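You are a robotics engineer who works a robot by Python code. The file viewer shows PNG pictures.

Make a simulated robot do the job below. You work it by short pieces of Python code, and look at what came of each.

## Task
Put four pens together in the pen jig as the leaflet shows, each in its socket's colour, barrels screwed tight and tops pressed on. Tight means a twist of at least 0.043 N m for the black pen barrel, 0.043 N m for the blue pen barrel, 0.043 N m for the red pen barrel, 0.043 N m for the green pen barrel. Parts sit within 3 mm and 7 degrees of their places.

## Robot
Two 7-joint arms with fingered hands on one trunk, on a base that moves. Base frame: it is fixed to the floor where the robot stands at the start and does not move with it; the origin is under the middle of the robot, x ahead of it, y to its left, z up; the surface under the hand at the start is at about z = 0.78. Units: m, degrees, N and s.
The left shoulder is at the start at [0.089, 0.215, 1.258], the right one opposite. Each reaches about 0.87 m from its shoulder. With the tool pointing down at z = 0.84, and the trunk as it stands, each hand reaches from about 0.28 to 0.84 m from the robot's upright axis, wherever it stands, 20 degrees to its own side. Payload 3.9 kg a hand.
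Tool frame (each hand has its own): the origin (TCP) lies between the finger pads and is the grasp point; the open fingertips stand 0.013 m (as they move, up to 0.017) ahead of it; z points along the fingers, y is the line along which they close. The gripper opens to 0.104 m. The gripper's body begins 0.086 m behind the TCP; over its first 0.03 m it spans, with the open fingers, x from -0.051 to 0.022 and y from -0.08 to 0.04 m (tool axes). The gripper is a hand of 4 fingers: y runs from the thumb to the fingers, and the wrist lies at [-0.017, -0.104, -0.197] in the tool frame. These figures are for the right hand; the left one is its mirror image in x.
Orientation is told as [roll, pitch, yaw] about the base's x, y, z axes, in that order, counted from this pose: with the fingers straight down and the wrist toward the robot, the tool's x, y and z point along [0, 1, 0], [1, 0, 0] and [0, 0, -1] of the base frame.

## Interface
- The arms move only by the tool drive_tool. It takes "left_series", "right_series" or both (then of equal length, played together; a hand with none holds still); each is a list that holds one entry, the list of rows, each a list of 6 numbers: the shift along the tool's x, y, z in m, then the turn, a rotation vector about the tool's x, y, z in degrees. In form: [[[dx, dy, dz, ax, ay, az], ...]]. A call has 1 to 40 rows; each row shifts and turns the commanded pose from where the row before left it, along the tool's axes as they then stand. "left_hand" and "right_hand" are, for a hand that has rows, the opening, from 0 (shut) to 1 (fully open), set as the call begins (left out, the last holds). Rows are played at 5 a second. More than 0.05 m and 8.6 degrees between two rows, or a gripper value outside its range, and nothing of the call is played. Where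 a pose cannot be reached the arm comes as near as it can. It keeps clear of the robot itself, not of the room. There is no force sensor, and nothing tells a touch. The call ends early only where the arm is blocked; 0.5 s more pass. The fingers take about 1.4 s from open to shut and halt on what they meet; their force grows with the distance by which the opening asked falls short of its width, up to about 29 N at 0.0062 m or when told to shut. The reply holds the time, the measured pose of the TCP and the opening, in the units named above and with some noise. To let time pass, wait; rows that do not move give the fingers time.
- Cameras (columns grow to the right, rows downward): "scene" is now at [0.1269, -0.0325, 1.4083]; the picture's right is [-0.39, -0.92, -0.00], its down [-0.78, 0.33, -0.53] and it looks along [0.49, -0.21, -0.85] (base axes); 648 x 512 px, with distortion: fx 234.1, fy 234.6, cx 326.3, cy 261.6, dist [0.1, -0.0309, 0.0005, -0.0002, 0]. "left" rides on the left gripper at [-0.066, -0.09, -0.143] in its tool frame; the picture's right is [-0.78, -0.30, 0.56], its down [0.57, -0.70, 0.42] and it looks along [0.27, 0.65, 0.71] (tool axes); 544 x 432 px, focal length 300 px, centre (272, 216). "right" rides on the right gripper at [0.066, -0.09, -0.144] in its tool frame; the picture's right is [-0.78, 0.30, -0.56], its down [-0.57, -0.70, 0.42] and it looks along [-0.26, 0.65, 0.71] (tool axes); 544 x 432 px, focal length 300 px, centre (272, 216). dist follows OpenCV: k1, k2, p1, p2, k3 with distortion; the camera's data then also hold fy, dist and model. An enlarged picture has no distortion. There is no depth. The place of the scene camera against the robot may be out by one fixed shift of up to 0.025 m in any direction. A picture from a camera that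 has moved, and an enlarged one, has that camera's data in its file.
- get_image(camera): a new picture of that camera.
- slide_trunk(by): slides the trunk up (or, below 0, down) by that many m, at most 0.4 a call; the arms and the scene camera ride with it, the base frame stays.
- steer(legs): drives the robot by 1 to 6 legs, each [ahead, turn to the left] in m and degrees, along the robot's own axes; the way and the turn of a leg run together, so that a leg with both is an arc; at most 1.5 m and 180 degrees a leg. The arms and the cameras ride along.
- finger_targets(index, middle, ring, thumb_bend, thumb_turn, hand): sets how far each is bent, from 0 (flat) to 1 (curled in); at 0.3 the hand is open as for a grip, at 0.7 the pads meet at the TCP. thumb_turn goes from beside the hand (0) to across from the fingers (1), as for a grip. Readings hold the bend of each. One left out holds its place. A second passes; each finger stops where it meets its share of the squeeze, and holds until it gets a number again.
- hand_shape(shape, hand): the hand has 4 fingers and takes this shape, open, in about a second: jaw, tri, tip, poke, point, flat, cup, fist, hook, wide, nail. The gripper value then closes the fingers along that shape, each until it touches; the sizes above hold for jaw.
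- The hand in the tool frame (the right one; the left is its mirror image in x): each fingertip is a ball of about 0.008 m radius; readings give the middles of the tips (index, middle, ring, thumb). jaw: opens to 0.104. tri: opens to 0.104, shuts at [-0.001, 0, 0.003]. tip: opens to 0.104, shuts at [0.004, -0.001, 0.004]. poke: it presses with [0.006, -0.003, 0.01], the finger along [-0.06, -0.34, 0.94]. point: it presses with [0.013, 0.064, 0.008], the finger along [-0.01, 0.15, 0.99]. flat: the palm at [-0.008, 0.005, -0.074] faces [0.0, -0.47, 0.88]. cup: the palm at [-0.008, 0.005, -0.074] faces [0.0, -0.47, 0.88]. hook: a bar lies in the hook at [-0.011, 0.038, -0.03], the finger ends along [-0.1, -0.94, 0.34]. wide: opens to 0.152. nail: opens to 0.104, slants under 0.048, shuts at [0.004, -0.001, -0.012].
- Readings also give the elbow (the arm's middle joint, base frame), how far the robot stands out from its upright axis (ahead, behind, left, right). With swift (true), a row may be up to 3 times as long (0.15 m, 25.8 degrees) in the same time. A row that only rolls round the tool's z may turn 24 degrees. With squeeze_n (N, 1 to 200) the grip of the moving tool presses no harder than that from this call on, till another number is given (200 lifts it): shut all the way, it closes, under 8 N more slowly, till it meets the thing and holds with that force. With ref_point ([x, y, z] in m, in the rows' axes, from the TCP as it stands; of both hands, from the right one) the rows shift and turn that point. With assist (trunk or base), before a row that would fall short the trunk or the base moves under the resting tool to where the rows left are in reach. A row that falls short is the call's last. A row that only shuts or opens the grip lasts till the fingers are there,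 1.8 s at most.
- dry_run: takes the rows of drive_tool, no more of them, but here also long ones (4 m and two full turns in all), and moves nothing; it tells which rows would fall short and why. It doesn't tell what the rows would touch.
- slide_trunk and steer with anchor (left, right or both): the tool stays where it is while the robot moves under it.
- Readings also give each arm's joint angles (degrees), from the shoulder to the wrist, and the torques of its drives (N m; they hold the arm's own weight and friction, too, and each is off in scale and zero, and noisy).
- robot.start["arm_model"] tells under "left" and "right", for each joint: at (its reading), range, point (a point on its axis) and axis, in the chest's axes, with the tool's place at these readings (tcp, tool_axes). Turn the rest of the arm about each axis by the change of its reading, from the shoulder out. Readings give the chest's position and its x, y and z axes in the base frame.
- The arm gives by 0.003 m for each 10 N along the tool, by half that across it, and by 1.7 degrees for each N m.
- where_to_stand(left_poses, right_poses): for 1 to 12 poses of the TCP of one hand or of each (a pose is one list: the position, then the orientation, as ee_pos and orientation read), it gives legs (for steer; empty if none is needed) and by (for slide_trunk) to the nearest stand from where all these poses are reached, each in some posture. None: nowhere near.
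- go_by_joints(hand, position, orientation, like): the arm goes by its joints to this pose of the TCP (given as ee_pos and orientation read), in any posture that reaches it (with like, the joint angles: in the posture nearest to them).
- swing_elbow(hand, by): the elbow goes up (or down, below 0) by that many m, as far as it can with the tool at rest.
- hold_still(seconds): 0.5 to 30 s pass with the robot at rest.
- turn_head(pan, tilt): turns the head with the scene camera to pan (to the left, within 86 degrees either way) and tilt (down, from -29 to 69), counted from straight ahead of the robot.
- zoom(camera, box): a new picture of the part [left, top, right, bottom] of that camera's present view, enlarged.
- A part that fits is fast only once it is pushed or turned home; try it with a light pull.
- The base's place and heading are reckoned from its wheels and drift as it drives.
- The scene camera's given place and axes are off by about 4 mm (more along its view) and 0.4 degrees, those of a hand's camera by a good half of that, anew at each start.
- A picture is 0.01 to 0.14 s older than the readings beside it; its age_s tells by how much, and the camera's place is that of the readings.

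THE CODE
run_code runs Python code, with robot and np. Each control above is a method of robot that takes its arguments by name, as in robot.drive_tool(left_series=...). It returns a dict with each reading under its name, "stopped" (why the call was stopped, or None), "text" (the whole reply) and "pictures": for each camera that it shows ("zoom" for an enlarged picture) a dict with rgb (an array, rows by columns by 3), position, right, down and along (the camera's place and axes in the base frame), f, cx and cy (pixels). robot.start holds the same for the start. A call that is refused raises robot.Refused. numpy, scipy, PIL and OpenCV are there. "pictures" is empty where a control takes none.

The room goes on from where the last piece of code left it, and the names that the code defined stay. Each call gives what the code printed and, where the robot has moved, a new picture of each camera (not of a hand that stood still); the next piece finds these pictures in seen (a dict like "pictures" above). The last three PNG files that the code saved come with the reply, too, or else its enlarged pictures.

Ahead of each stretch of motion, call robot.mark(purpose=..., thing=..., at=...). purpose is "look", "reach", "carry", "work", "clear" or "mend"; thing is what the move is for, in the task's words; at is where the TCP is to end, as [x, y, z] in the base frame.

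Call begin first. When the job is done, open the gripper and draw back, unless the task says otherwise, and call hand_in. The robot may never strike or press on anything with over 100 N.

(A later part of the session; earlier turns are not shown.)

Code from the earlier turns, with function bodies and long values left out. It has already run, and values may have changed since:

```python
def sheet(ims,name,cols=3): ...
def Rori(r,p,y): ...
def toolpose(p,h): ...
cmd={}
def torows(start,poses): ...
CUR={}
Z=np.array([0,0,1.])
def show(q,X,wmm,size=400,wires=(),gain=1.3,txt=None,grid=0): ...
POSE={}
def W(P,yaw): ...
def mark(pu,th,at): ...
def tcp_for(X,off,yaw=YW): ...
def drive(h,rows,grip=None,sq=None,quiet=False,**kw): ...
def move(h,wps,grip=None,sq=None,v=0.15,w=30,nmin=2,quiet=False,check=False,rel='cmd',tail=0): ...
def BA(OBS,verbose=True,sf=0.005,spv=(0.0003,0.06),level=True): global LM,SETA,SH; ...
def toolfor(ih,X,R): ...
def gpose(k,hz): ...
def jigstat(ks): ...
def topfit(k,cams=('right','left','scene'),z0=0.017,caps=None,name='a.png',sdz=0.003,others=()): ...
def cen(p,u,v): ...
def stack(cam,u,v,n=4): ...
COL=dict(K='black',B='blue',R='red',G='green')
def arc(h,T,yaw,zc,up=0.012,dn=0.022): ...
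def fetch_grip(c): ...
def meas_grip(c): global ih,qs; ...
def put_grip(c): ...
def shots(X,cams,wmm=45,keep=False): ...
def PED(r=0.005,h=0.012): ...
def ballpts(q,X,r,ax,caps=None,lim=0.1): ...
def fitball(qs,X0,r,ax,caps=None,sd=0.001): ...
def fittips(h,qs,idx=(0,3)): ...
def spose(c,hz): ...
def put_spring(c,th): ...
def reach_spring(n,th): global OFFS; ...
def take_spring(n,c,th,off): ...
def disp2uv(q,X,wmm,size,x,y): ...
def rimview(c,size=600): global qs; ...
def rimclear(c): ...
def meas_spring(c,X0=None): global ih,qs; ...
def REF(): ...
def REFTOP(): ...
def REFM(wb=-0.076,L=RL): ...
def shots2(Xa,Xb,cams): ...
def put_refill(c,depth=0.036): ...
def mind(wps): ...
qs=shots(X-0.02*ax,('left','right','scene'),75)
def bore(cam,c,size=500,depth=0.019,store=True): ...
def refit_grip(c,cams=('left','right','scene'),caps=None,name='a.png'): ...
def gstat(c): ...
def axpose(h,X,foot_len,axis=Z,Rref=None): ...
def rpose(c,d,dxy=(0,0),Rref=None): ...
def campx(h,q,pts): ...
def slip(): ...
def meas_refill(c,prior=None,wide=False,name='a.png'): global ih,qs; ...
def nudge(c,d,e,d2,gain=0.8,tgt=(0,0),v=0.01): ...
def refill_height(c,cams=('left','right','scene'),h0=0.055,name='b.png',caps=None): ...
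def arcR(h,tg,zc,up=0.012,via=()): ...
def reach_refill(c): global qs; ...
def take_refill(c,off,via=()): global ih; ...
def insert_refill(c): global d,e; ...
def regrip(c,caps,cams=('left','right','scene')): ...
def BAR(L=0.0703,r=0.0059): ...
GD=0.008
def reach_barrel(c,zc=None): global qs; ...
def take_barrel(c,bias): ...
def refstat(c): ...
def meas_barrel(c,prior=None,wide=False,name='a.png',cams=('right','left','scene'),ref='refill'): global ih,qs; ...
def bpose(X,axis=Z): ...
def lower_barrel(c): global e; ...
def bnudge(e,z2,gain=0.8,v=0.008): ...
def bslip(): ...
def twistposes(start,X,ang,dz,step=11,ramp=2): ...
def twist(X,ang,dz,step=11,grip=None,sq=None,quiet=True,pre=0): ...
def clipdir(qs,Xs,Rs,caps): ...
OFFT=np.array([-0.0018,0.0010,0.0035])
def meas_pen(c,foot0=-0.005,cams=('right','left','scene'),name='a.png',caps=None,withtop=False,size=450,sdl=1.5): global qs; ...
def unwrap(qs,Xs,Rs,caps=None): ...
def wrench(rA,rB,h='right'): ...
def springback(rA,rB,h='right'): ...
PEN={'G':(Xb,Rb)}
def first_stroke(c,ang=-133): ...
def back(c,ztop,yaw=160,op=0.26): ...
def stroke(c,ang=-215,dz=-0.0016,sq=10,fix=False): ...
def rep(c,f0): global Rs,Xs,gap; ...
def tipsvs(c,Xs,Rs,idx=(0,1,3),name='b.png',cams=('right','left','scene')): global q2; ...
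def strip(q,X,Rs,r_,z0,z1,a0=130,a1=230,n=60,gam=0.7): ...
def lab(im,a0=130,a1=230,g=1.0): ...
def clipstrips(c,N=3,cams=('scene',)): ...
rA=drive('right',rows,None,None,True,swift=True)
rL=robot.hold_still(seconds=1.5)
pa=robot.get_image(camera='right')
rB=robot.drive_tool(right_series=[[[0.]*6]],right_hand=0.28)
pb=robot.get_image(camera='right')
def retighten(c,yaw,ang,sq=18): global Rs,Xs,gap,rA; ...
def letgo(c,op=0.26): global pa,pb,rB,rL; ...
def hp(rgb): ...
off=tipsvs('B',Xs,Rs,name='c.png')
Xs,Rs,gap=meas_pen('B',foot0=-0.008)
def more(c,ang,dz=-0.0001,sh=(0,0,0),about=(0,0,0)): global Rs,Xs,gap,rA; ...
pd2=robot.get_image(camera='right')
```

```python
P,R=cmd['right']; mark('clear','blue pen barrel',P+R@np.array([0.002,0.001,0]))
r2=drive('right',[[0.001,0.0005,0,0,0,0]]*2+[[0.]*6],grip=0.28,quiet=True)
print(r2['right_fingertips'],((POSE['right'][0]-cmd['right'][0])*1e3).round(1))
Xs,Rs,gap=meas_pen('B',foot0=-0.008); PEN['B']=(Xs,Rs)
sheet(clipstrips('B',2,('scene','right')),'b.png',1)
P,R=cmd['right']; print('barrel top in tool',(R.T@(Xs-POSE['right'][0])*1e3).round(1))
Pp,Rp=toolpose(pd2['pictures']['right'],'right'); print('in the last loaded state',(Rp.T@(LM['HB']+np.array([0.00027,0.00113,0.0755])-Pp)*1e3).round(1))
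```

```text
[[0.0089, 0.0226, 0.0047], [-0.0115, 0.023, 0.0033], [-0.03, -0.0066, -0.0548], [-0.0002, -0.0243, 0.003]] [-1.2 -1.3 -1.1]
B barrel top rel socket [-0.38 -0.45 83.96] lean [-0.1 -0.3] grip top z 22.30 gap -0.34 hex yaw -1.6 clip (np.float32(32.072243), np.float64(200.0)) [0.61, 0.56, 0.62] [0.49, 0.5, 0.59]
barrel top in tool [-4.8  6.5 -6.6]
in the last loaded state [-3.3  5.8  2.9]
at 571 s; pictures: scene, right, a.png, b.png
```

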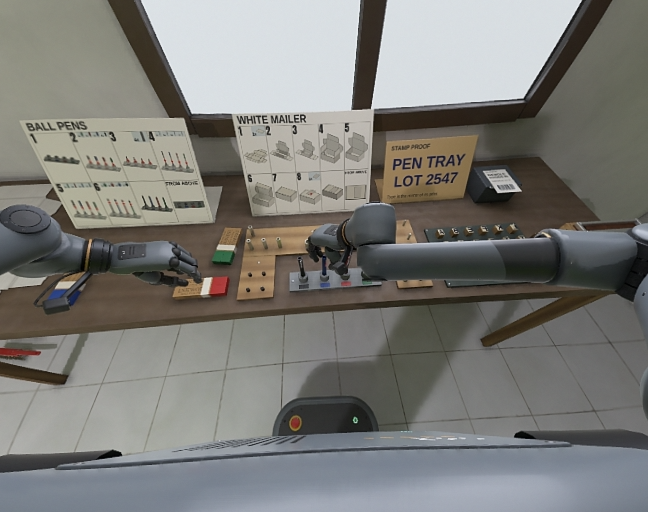

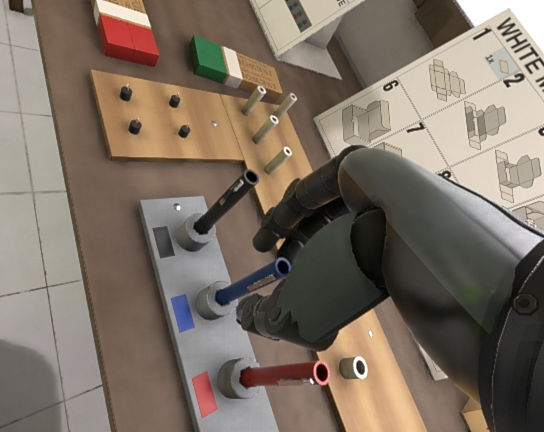

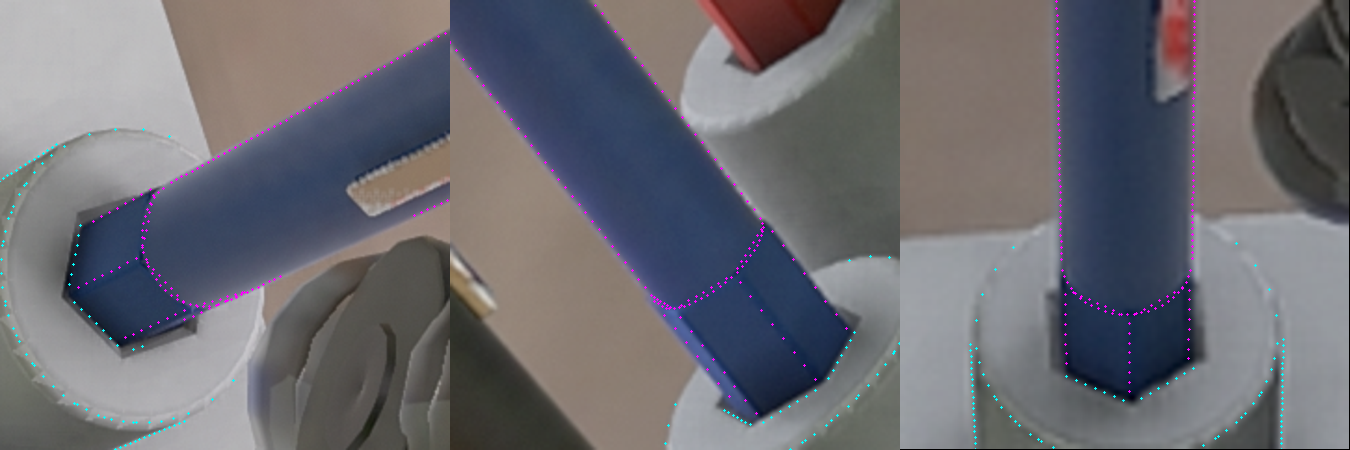

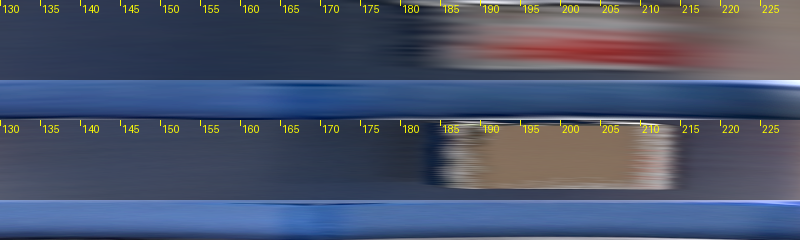

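```python
def over(c,yaw,zc=0.918):
    A_=np.r_[LM['H'+c][:2],LM['H'+c][2]+0.084-GD]; T=tcp_for(A_,OFFT,yaw); mark('reach',COL[c]+' pen barrel',T)
    r=move('right',arcR('right',W(np.r_[T[:2],zc-0.004],yaw),zc,up=0.008),grip=0.26,v=0.09,w=50,check=True,tail=1)
    print('SHORT' if 'out of reach' in r['text'] else '',r['right_elbow'])
    global Xs,Rs,off
    Xs,Rs,gap=meas_pen(c,foot0=-0.008,name=None); PEN[c]=(Xs,Rs)
    off=tipsvs(c,Xs,Rs)
over('R',192)
```

```text
Traceback (most recent call last):
  File "code166", line 8, in <module>
    over('R',192)
    ~~~~^^^^^^^^^
  File "code166", line 3, in over
    r=move('right',arcR('right',W(np.r_[T[:2],zc-0.004],yaw),zc,up=0.008),grip=0.26,v=0.09,w=50,check=True,tail=1)
  File "code23", line 21, in move
    r=drive(h,rows,grip,sq,quiet)
  File "code23", line 8, in drive
    r=robot.drive_tool(**a,**kw); LAST[h]=r
Refused: row 6 steps farther than a row can; nothing moved
at 571 s; pictures: scene
```

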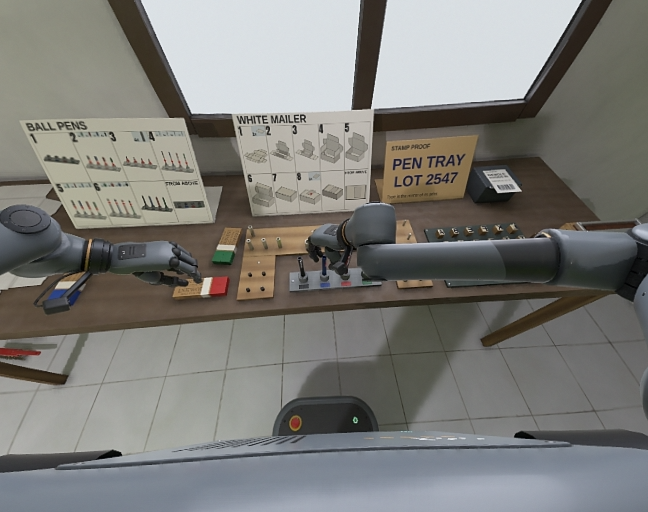

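```python
def over(c,yaw,zc=0.922):
    A_=np.r_[LM['H'+c][:2],LM['H'+c][2]+0.084-GD]; T=tcp_for(A_,OFFT,yaw); mark('reach',COL[c]+' pen barrel',T)
    r=move('right',arcR('right',W(np.r_[T[:2],0.915],yaw),zc,up=0.008),grip=0.26,v=0.09,w=40,check=True,tail=1)
    print('SHORT' if 'out of reach' in r['text'] else '',r['right_elbow'])
    global Xs,Rs,off
    Xs,Rs,gap=meas_pen(c,foot0=-0.008,name=None); PEN[c]=(Xs,Rs)
    off=tipsvs(c,Xs,Rs)
over('R',192)
```

```text
right P [ 0.3796 -0.1865  0.9137] ori [  -0.09   -0.15 -168.28] w 0.028 t 577.4 stop None
  tips [[0.0095, 0.0212, 0.0038], [-0.0107, 0.0222, 0.0039], [-0.03, -0.0066, -0.0548], [0.0, -0.0226, 0.0021]] bend [0.6, 0.59, 0.95, 0.59, 1.0] q [79.5, 33.0, -83.3, 84.8, 110.3, -105.1, -138.6]
  meas-cmd mm [-1.5678 -0.0104 -1.2518] [ 0.06  0.17 -0.28]
  err mm [-1.5678 -0.0104 -1.2518] rows 30
 [0.215, -0.3577, 1.2146]
R barrel top rel socket [-0.51  0.5  84.15] lean [-0.4  0.3] grip top z 22.38 gap -0.23 hex yaw -4.7 clip (np.float32(7.239243), np.float64(184.0)) [0.47, 0.54, 0.43] [0.38, 0.58, 0.63]
[(array([-0.1,  0. ]), np.float64(0.48)), (array([0.4, 0.5]), np.float64(0.56)), (array([ 0.3, -0. ]), np.float64(0.43))]
 tip 0 seen in tool [ 8.5 22.2  5.2] read [ 9.5 21.2  3.8] 20.0
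 tip 1 seen in tool [-10.9  22.    4.4] read [-10.7  22.2   3.9] 31.2
 tip 3 seen in tool [ -0.2 -21.2   3.3] read [  0.  -22.6   2.1] 27.3
hand offset seen (base mm) [-0.8  0.3 -1. ] read [-1.6 -0.  -1.3]
at 577 s; pictures: scene, right, b.png
```

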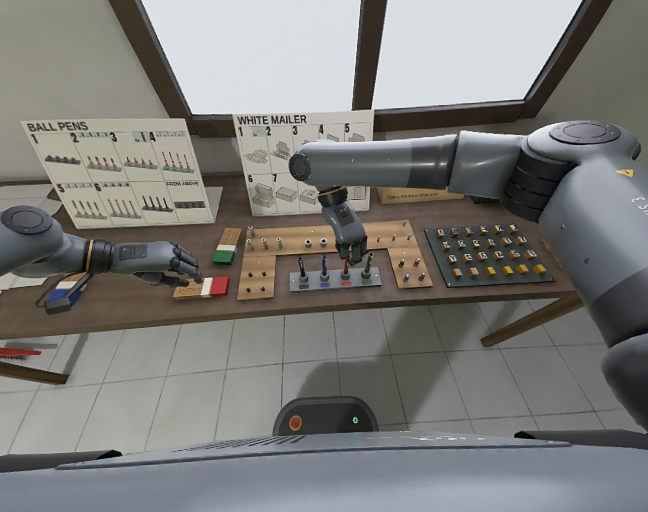

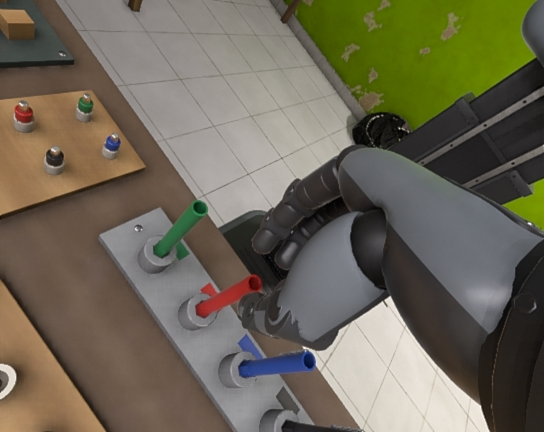

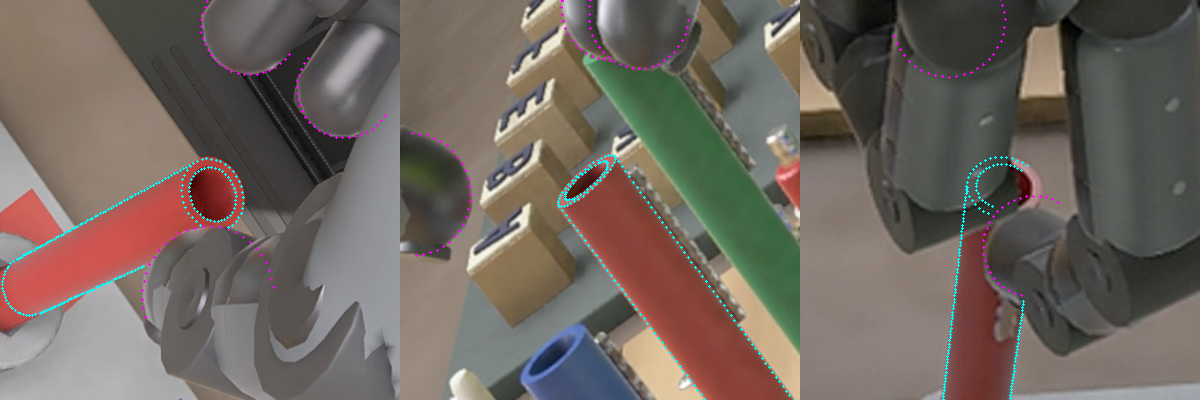

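```python
TX={'K':np.array([0.366,-0.362,0.81]),'R':np.array([0.356,-0.409,0.81]),'B':np.array([0.32,-0.372,0.81]),'G':np.array([0.31,-0.42,0.81])}
TOPQ={c:shots(TX[c],('right','scene','left'),50) for c in 'KBRG'}
sheet([show(TOPQ[c][i],TX[c],45,330,[],gain=1.3) for i in range(3) for c in 'KBRG'],'c.png',4)
P,R=cmd['right']; cmd['right']=(P+np.array([-0.001,0.0002,-0.001]),R)
A_=np.r_[LM['HR'][:2],LM['HR'][2]+0.084-0.009]; T=tcp_for(A_,OFFT,192)
move('right',[W(T+0.014*Z,192),W(T,192)],v=0.06,quiet=True)
mark('work','red pen barrel',T)
r=drive('right',[[0.]*6],grip=0,sq=20,quiet=True); print(r['right_fingertips'],r['right_joint torques'])
r=drive('right',[[0.]*6]*2,quiet=True); print(r['right_fingertips'],r['right_joint torques'])
Xs,Rs,gap=meas_pen('R',foot0=-0.008); PEN['R']=(Xs,Rs)
sheet(clipstrips('R',2,('scene',)),'b.png',1)
```

```text
[[0.0071, 0.0095, 0.0046], [-0.0117, 0.0059, 0.0031], [-0.0301, -0.008, -0.0593], [-0.0016, -0.0098, 0.0014]] [17.45, 3.53, 7.16, 0.35, -0.41, -0.71, 0.07]
[[0.0074, 0.0087, 0.0036], [-0.0117, 0.0059, 0.0031], [-0.0299, -0.0047, -0.0639], [-0.0016, -0.0098, 0.0014]] [17.64, 4.07, 7.21, 0.59, -0.41, -0.64, 0.09]
R barrel top rel socket [-1.51 -0.69 84.49] lean [-1.2 -0.2] grip top z 22.62 gap -0.12 hex yaw -5.8 clip (np.float32(3.8628383), np.float64(56.0)) [0.39, 0.58, 0.48] [0.41, 0.59, 0.62]
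at 581 s; pictures: scene, right, c.png, a.png, b.png
```

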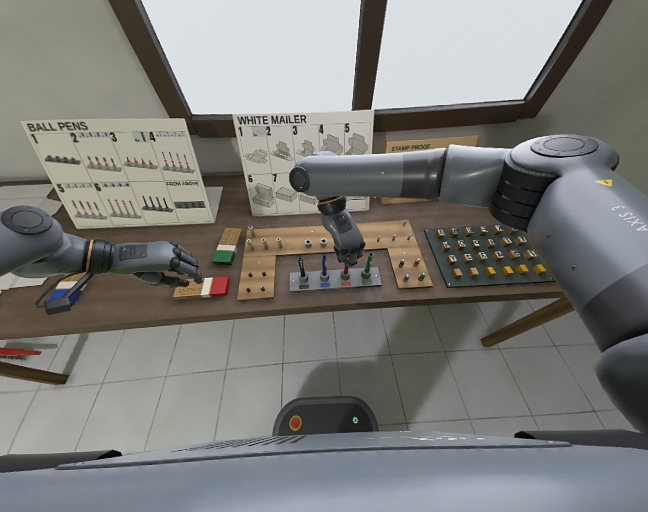

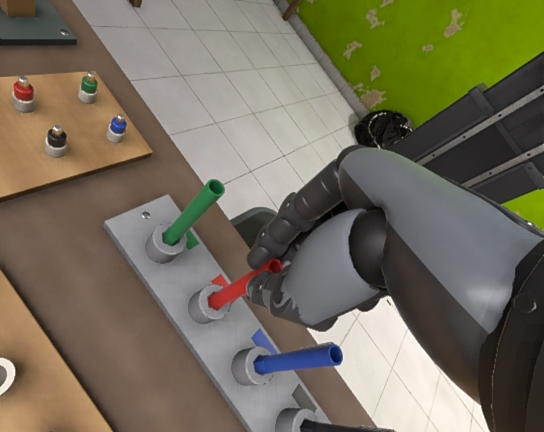

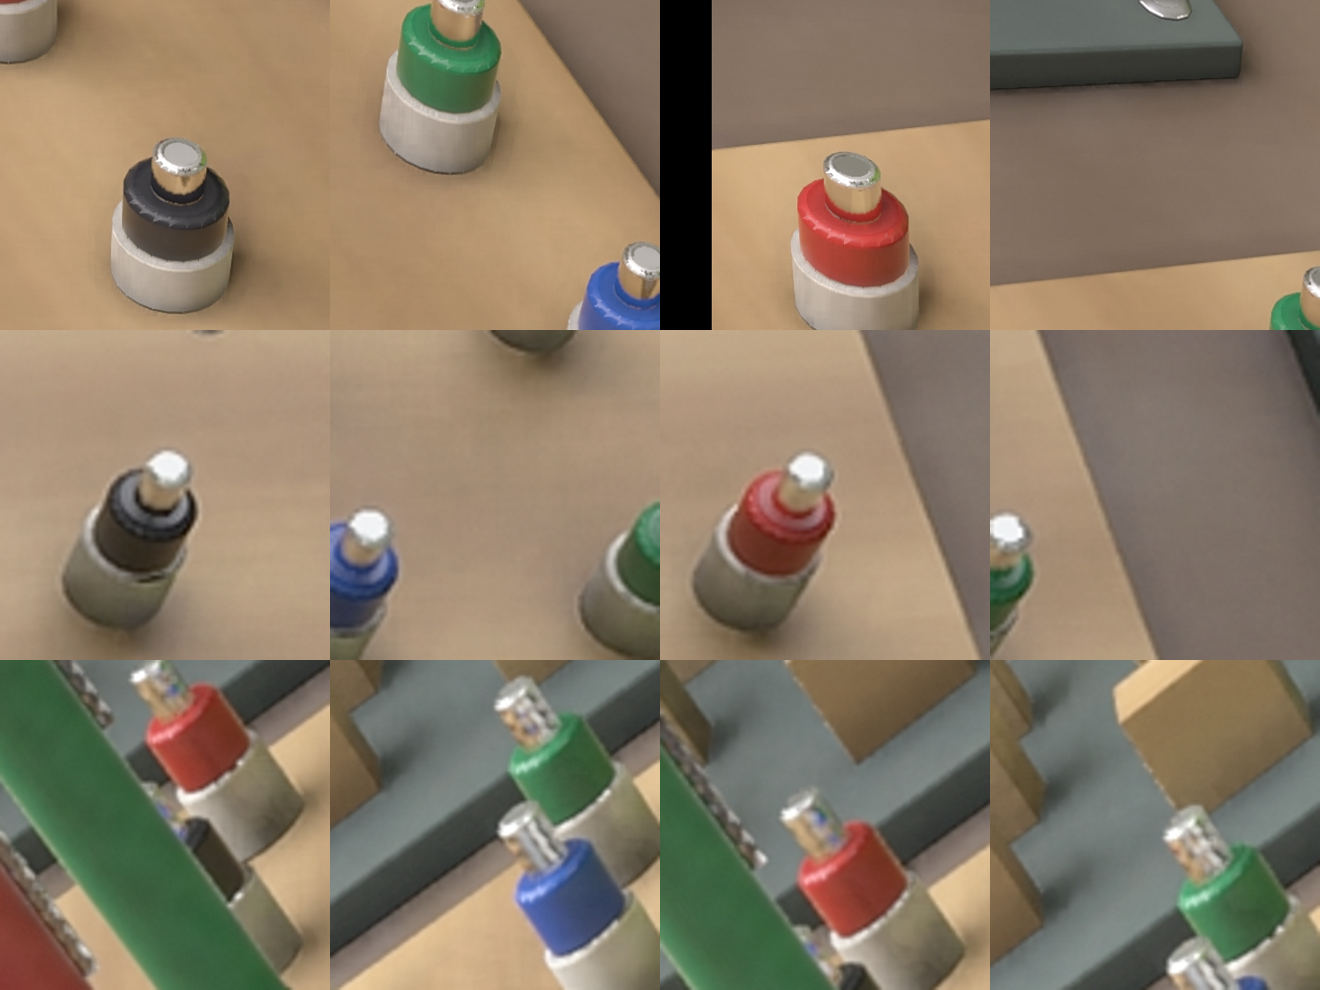

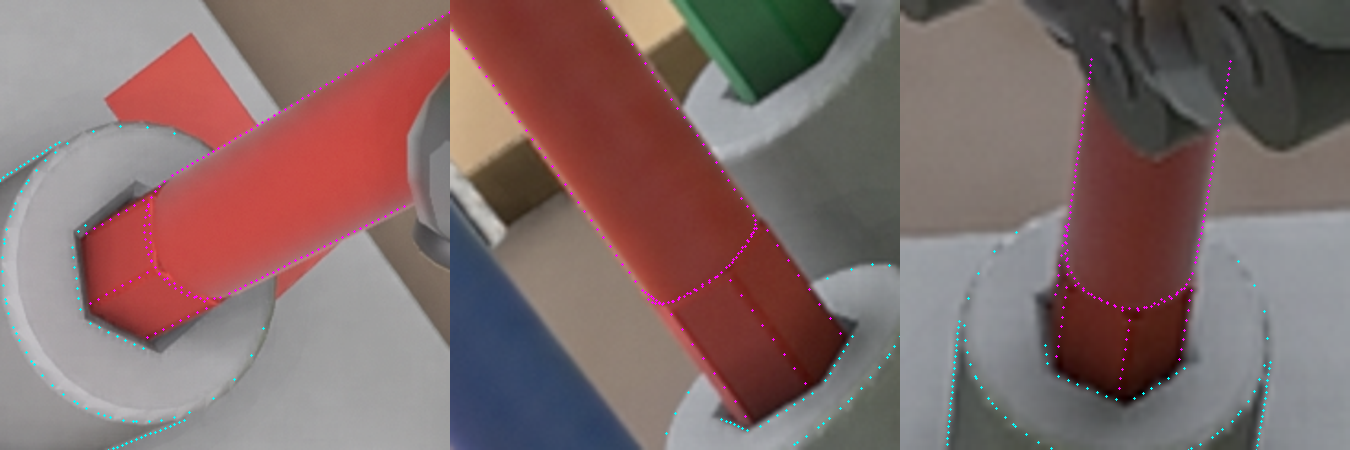

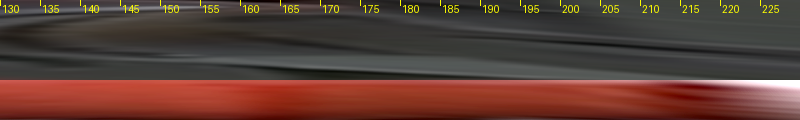

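```python
more('R',-36,-0.0003); pe1=CUR['right']
```

```text
[[0.0072, 0.0044, 0.0031], [-0.012, 0.009, 0.0039], [-0.0299, -0.0047, -0.0639], [-0.0025, -0.0099, 0.0019]] [-0.2, -0.3, 156.0] [73.7, 38.1, -79.3, 82.7, 117.4, -92.7, -114.6] [-1.3 -1.2  0.5]  [16.99, 3.92, 7.47, 0.8, -0.05, -0.32, 0.12]
R barrel top rel socket [-2.68  1.09 84.36] lean [-2.2  0.8] grip top z 22.74 gap -0.35 hex yaw -6.2 clip (np.float32(10.837416), np.float64(184.0)) [0.42, 0.52, 0.51] [0.41, 0.59, 0.64]
at 583 s; pictures: scene, right, a.png, b.png
```

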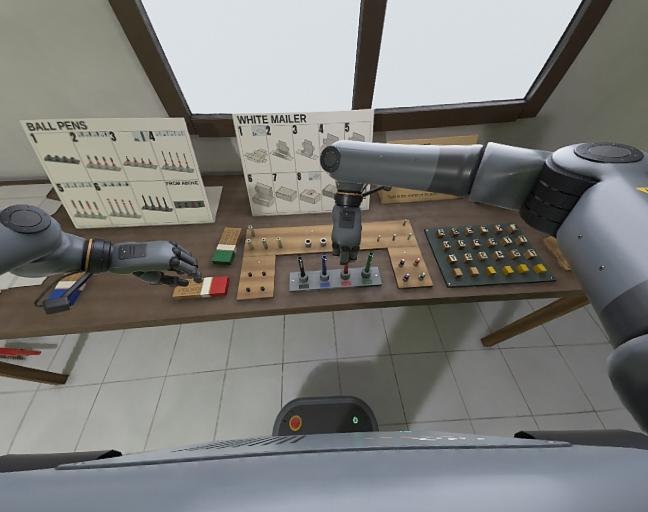

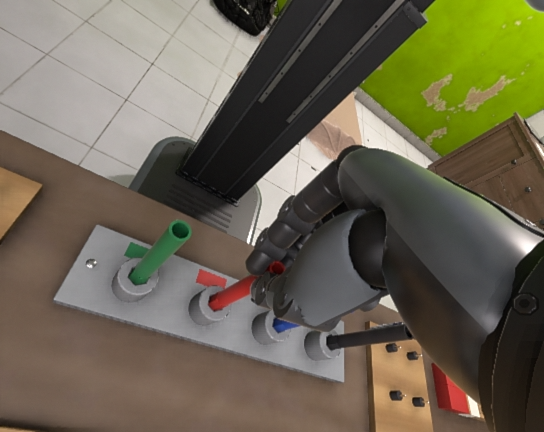

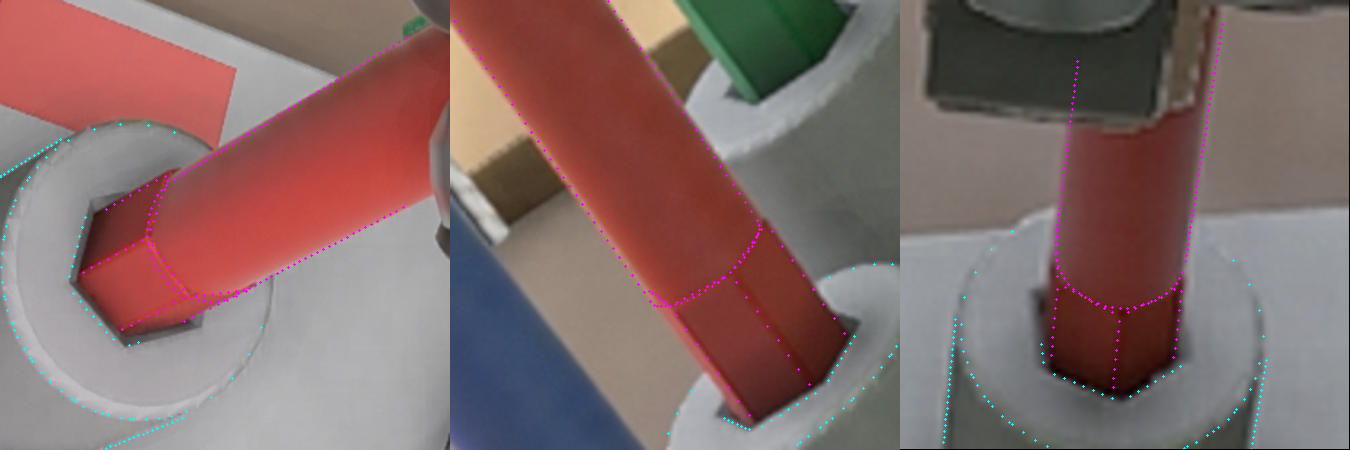

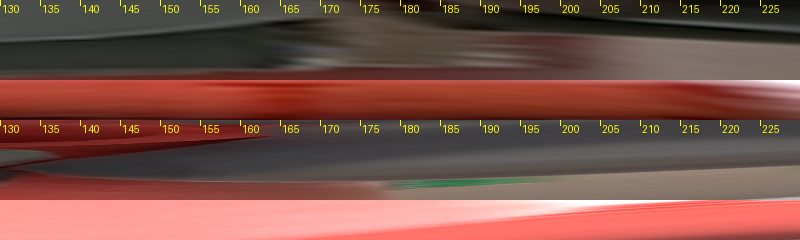

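```python
more('R',-20,-0.0001,sh=(0.0022,-0.0006,0),about=np.array([-0.0015,0.001,0])); pe2=CUR['right']; qe=qs
def letgo(c,op=0.26):
    global rL,rB,pa,pb
    pa=robot.get_image(camera='right'); mark('clear',COL[c]+' pen barrel',cmd['right'][0])
    rB=drive('right',[[0.]*6],grip=op,quiet=True); pb=robot.get_image(camera='right')
    springback2(pa,pb); wrench(rA,rB); print(rB['right_joint torques'])
letgo('R'); springback2({'pictures':{'right':pe2}},pb)
Xs,Rs,gap=meas_pen('R',foot0=-0.008,name=None); PEN['R']=(Xs,Rs)
sheet(clipstrips('R',2,('scene',)),'c.png',1)
```

```text
[[0.0072, 0.0029, 0.0025], [-0.0109, 0.0105, 0.0042], [-0.0299, -0.0047, -0.0639], [0.0031, -0.0065, 0.0025]] [0.1, -0.1, 136.0] [71.6, 43.7, -78.1, 86.7, 120.1, -82.5, -100.3] [-0.7 -0.5  1.1]  [18.1, 4.54, 8.8, 0.98, -0.06, 0.33, 0.08]
R barrel top rel socket [ 1.09  1.64 83.84] lean [0.7 0.9] grip top z 22.69 gap -0.84 hex yaw -6.5 clip (np.float32(5.8540583), np.float64(196.0)) [0.48, 0.53, 0.57] [0.39, 0.58, 0.63]
spring-back: shift mm [0.43 0.17 0.61] turn deg [-0.073 -0.072 -0.126] sd [0.006 0.011 0.005] n 400 res px 0.190 -> twist 0.074 N m
dtorque [ 1.25  0.02  1.18 -0.09 -0.06  0.53  0.01] F [1.7 1.  1.5] M [-0.026 -0.113 -0.132] sd Mz 0.051
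[16.85, 4.52, 7.62, 1.07, 0.0, -0.2, 0.07]
spring-back: shift mm [0.43 0.18 0.51] turn deg [-0.075 -0.068 -0.127] sd [0.006 0.011 0.005] n 400 res px 0.184 -> twist 0.074 N m
R barrel top rel socket [-0.27  0.44 84.37] lean [0.1 0.2] grip top z 22.37 gap -0.00 hex yaw -2.7 clip (np.float32(7.919311), np.float64(52.0)) [0.55, 0.57, 0.23] [0.39, 0.59, 0.64]
at 586 s; pictures: scene, right, a.png, b.png, c.png
```

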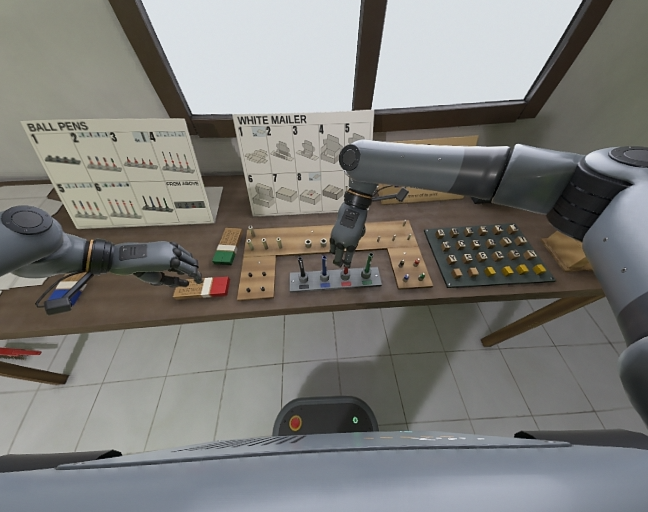

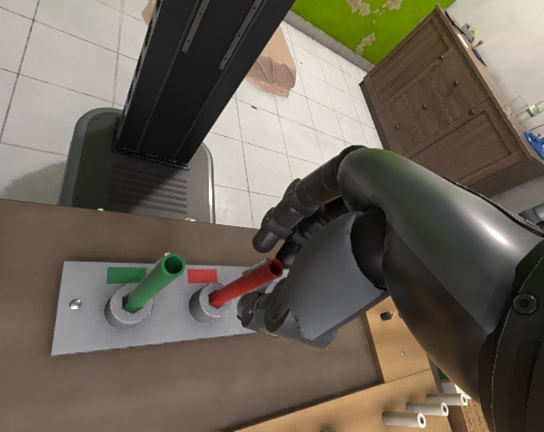

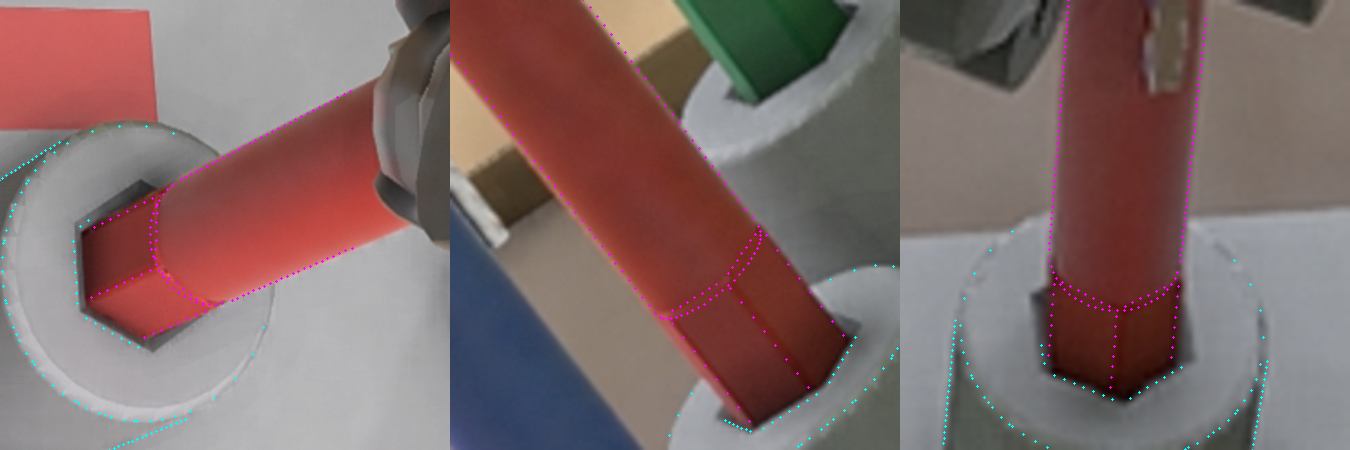

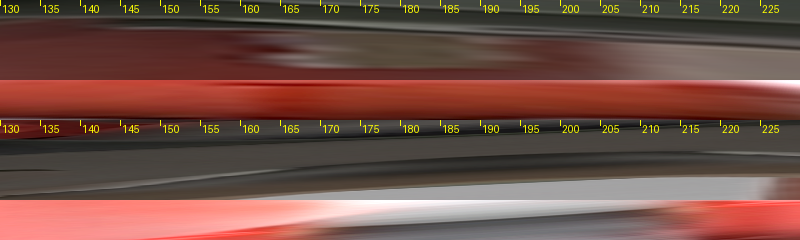

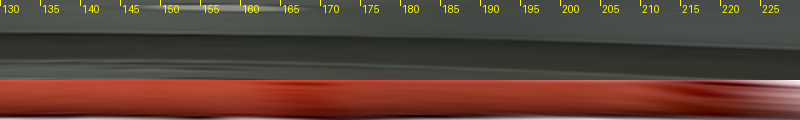

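```python
over('B',197)
sheet(clipstrips('R',3,('scene',))+clipstrips('G',3,('scene',)),'c.png',1)
```

```text
right P [ 0.3952 -0.127   0.9161] ori [  -0.08    0.01 -163.44] w 0.0273 t 589.0 stop None
  tips [[0.0096, 0.0208, 0.0041], [-0.0108, 0.0211, 0.0045], [-0.0302, -0.0069, -0.0542], [-0.0001, -0.0222, 0.003]] bend [0.6, 0.6, 0.95, 0.59, 1.0] q [84.1, 21.7, -86.0, 76.1, 112.3, -104.8, -140.8]
  meas-cmd mm [ 0.548  -1.2459  1.0811] [ 0.08  0.01 -0.44]
  err mm [ 0.548  -1.2459  1.0811] rows 14
 [0.2368, -0.3001, 1.2204]
B barrel top rel socket [-0.36 -0.57 84.33] lean [-0.2 -0.3] grip top z 22.35 gap -0.01 hex yaw -1.7 clip (np.float32(10.425183), np.float64(168.0)) [0.44, 0.56, 0.46] [0.44, 0.51, 0.58]
[(array([-0.9, -0.5]), np.float64(0.5)), (array([0.6, 0.7]), np.float64(0.58)), (array([-0., -0.]), np.float64(0.48))]
 tip 0 seen in tool [ 8.8 21.2  3.7] read [ 9.6 20.8  4.1] 20.7
 tip 1 seen in tool [-11.1  21.2   3.7] read [-10.8  21.1   4.5] 38.0
 tip 3 seen in tool [  0.6 -22.4   2.3] read [ -0.1 -22.2   3. ] 29.2
hand offset seen (base mm) [-0.1  0.1  0.6] read [ 0.5 -1.2  1.1]
at 589 s; pictures: scene, right, b.png, c.png
```

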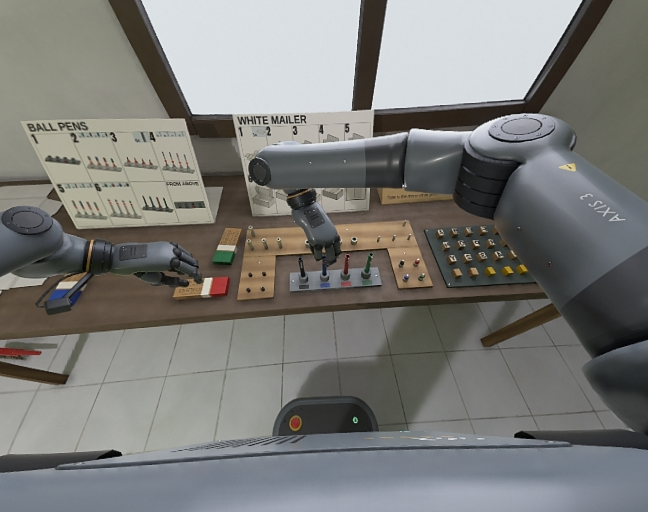

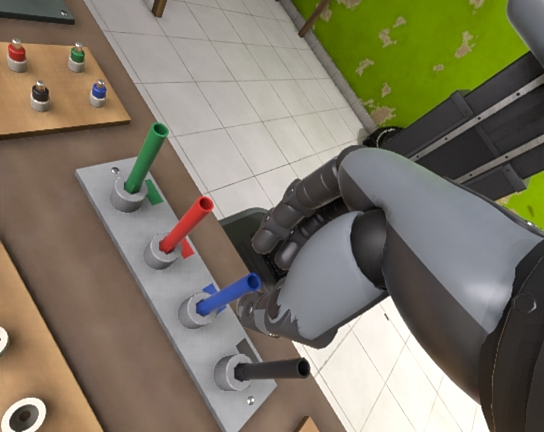

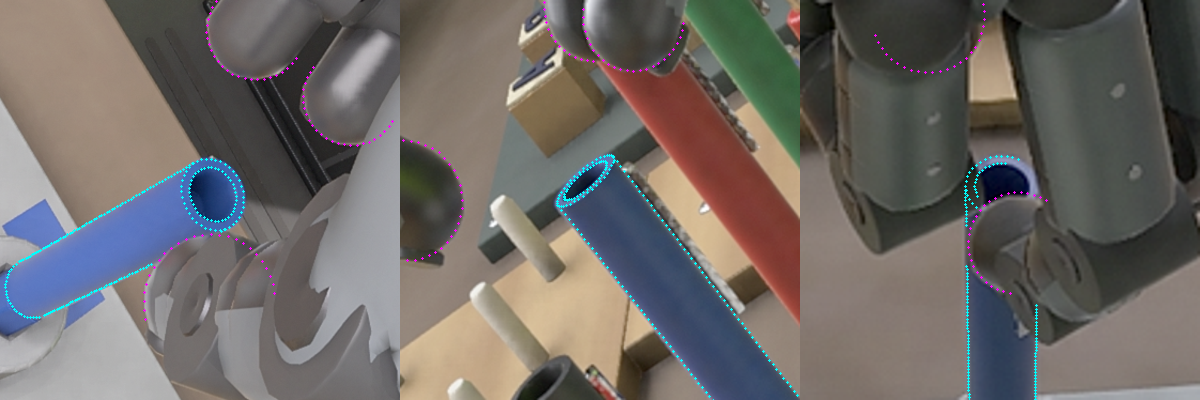

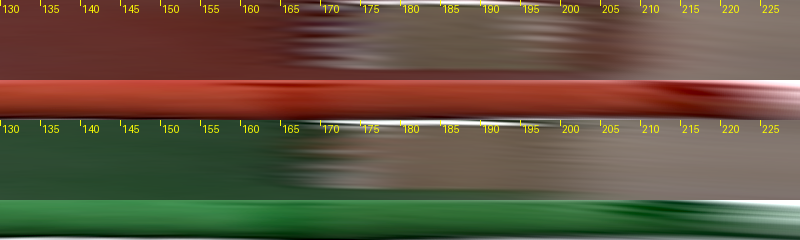

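```python
def tight2(c,yaw,a1=-52,sq=22):
    A_=np.r_[LM['H'+c][:2],LM['H'+c][2]+0.084-0.009]; T=tcp_for(A_,OFFT,yaw)
    move('right',[W(T+0.014*Z,yaw),W(T,yaw)],v=0.06,quiet=True)
    mark('work',COL[c]+' pen barrel',T)
    r=drive('right',[[0.]*6],grip=0,sq=sq,quiet=True)
    r=drive('right',[[0.]*6]*2,quiet=True); print(r['right_fingertips'],r['right_joint torques'])
    R=Rori(0,0,yaw+a1); more(c,a1,-0.0004,sh=R@np.array([0.0012,-0.0016,0]))
P,R=cmd['right']; cmd['right']=(P+np.array([0.0001,-0.0003,0.0007]),R)
tight2('B',197,-50)
```

```text
[[0.007, 0.0038, 0.0031], [-0.0107, 0.0086, 0.0036], [-0.0295, -0.0056, -0.0634], [-0.0006, -0.0091, 0.0021]] [17.74, 3.66, 6.75, 0.0, -0.68, -0.52, 0.09]
[[0.0064, -0.0022, 0.0008], [-0.0112, 0.0112, 0.0041], [-0.0304, -0.0046, -0.0644], [0.002, -0.0069, 0.0012]] [-0.2, -0.2, 147.0] [77.0, 31.7, -81.9, 78.3, 121.4, -85.3, -105.9] [1.1 0.  0.2]  [17.36, 4.34, 7.56, 0.62, 0.02, 0.03, 0.18]
B barrel top rel socket [ 0.05  0.88 85.04] lean [0.1 0.6] grip top z 22.88 gap 0.16 hex yaw -5.8 clip (np.float32(9.415925), np.float64(192.0)) [0.49, 0.55, 0.58] [0.41, 0.5, 0.6]
at 595 s; pictures: scene, right, a.png, b.png
```

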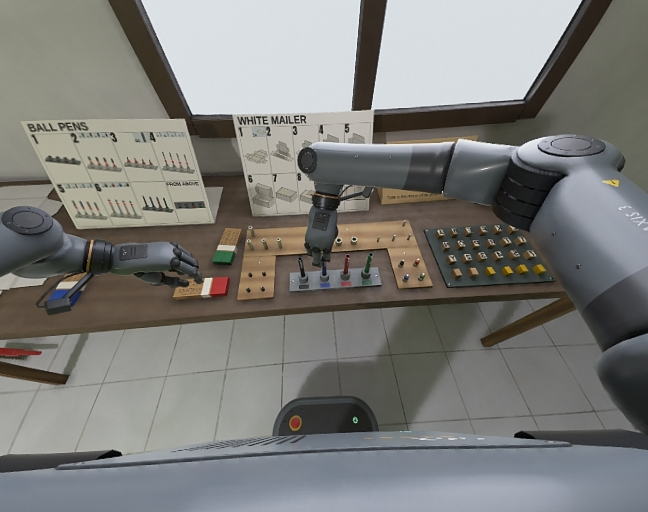

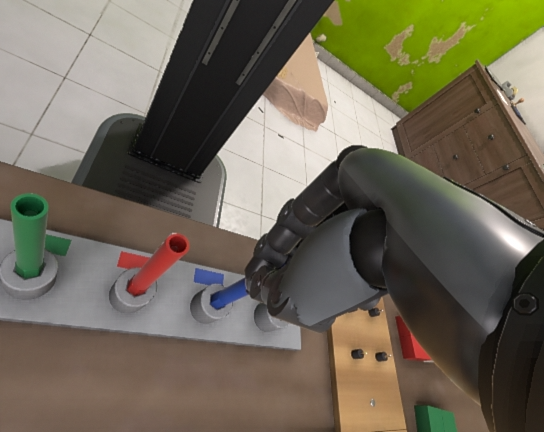

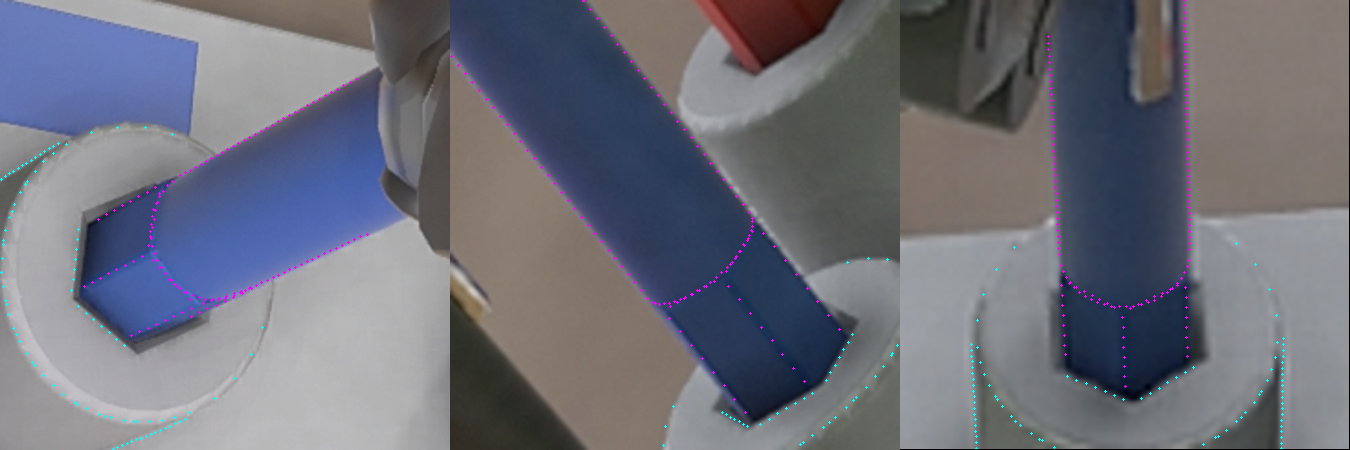

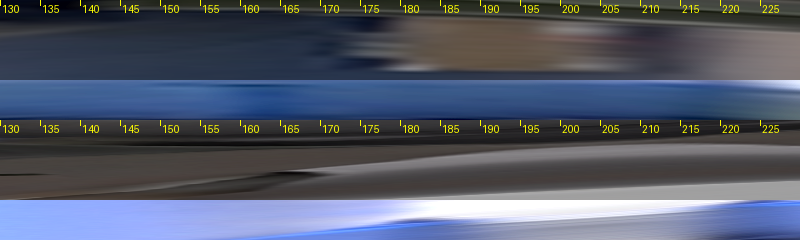

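```python
letgo('B')
Xs,Rs,gap=meas_pen('B',foot0=-0.008); PEN['B']=(Xs,Rs)
```

```text
spring-back: shift mm [ 0.47  0.15 -0.23] turn deg [-0.148 -0.049 -0.305] sd [0.006 0.006 0.004] n 399 res px 0.164 -> twist 0.179 N m
dtorque [-0.2   0.21  0.27 -0.16  0.04  0.3   0.12] F [ 0.3  0.3 -0.2] M [ 0.06  -0.061 -0.235] sd Mz 0.049
[17.56, 4.13, 7.29, 0.78, -0.02, -0.27, 0.06]
B barrel top rel socket [-0.31  0.14 84.24] lean [-0.  0.] grip top z 22.52 gap -0.28 hex yaw -1.4 clip (np.float32(15.119895), np.float64(188.0)) [0.55, 0.58, 0.25] [0.42, 0.5, 0.58]
at 596 s; pictures: scene, right, a.png
```

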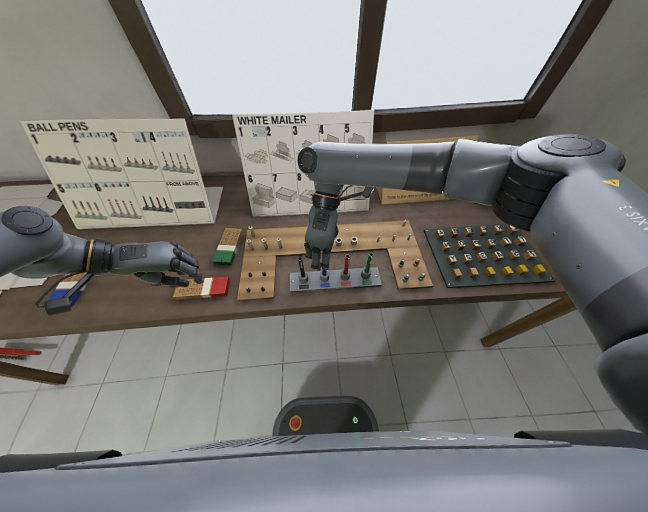

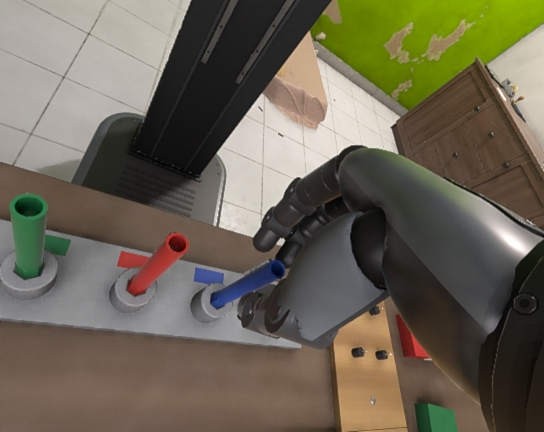

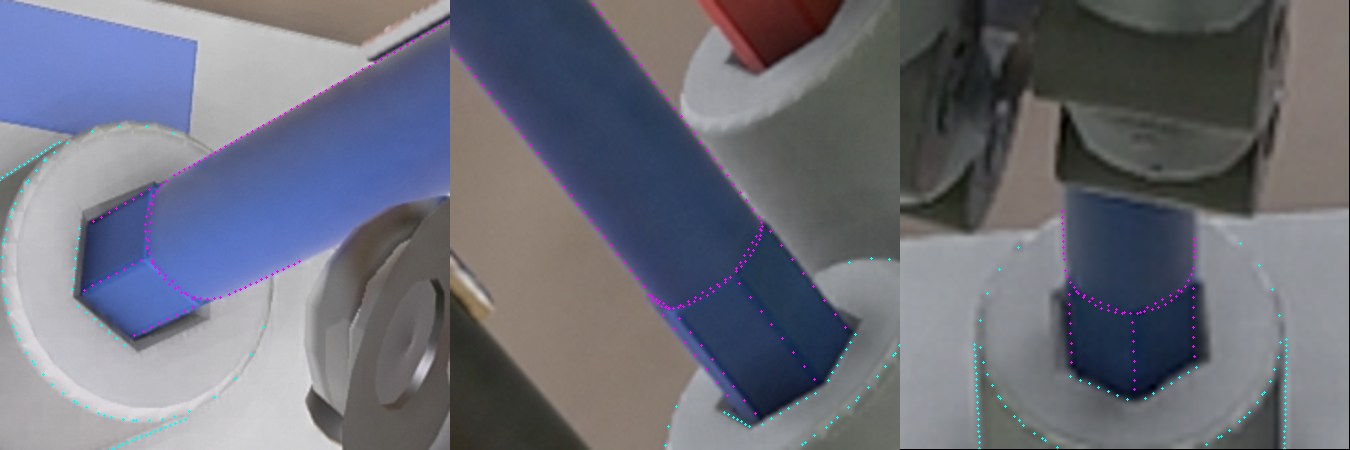

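```python
over('G',187)
P,R=cmd['right']; cmd['right']=(P+0.6*off+0.3*(POSE['right'][0]-P),R)
```

```text
right P [ 0.3673 -0.2477  0.9155] ori [   0.12    0.11 -173.17] w 0.0288 t 599.4 stop None
  tips [[0.0092, 0.0214, 0.0038], [-0.0105, 0.0209, 0.004], [-0.03, -0.0063, -0.0537], [-0.0001, -0.0216, 0.0026]] bend [0.6, 0.6, 0.95, 0.59, 1.0] q [79.0, 42.8, -85.6, 89.7, 111.6, -102.6, -139.7]
  meas-cmd mm [-0.3922 -0.5186  0.4962] [-0.1  -0.12 -0.17]
  err mm [-0.3922 -0.5186  0.4962] rows 13
 [0.1872, -0.3986, 1.2296]
G barrel top rel socket [-0.26  0.79 84.43] lean [0.1 0.3] grip top z 22.43 gap -0.00 hex yaw -6.5 clip (np.float32(12.994905), np.float64(184.0)) [0.42, 0.52, 0.41] [0.4, 0.47, 0.64]
[(array([-0.5, -0. ]), np.float64(0.46)), (array([0.3, 0.7]), np.float64(0.53)), (array([0.3, 0.1]), np.float64(0.43))]
 tip 0 seen in tool [ 8.8 21.8  3.7] read [ 9.2 21.4  3.8] 22.1
 tip 1 seen in tool [-10.8  21.4   3.2] read [-10.5  20.9   4. ] 32.0
 tip 3 seen in tool [  0.3 -22.2   2.4] read [ -0.1 -21.6   2.6] 22.3
hand offset seen (base mm) [-0.1  0.1  0.3] read [-0.4 -0.5  0.5]
at 599 s; pictures: scene, right, b.png
```

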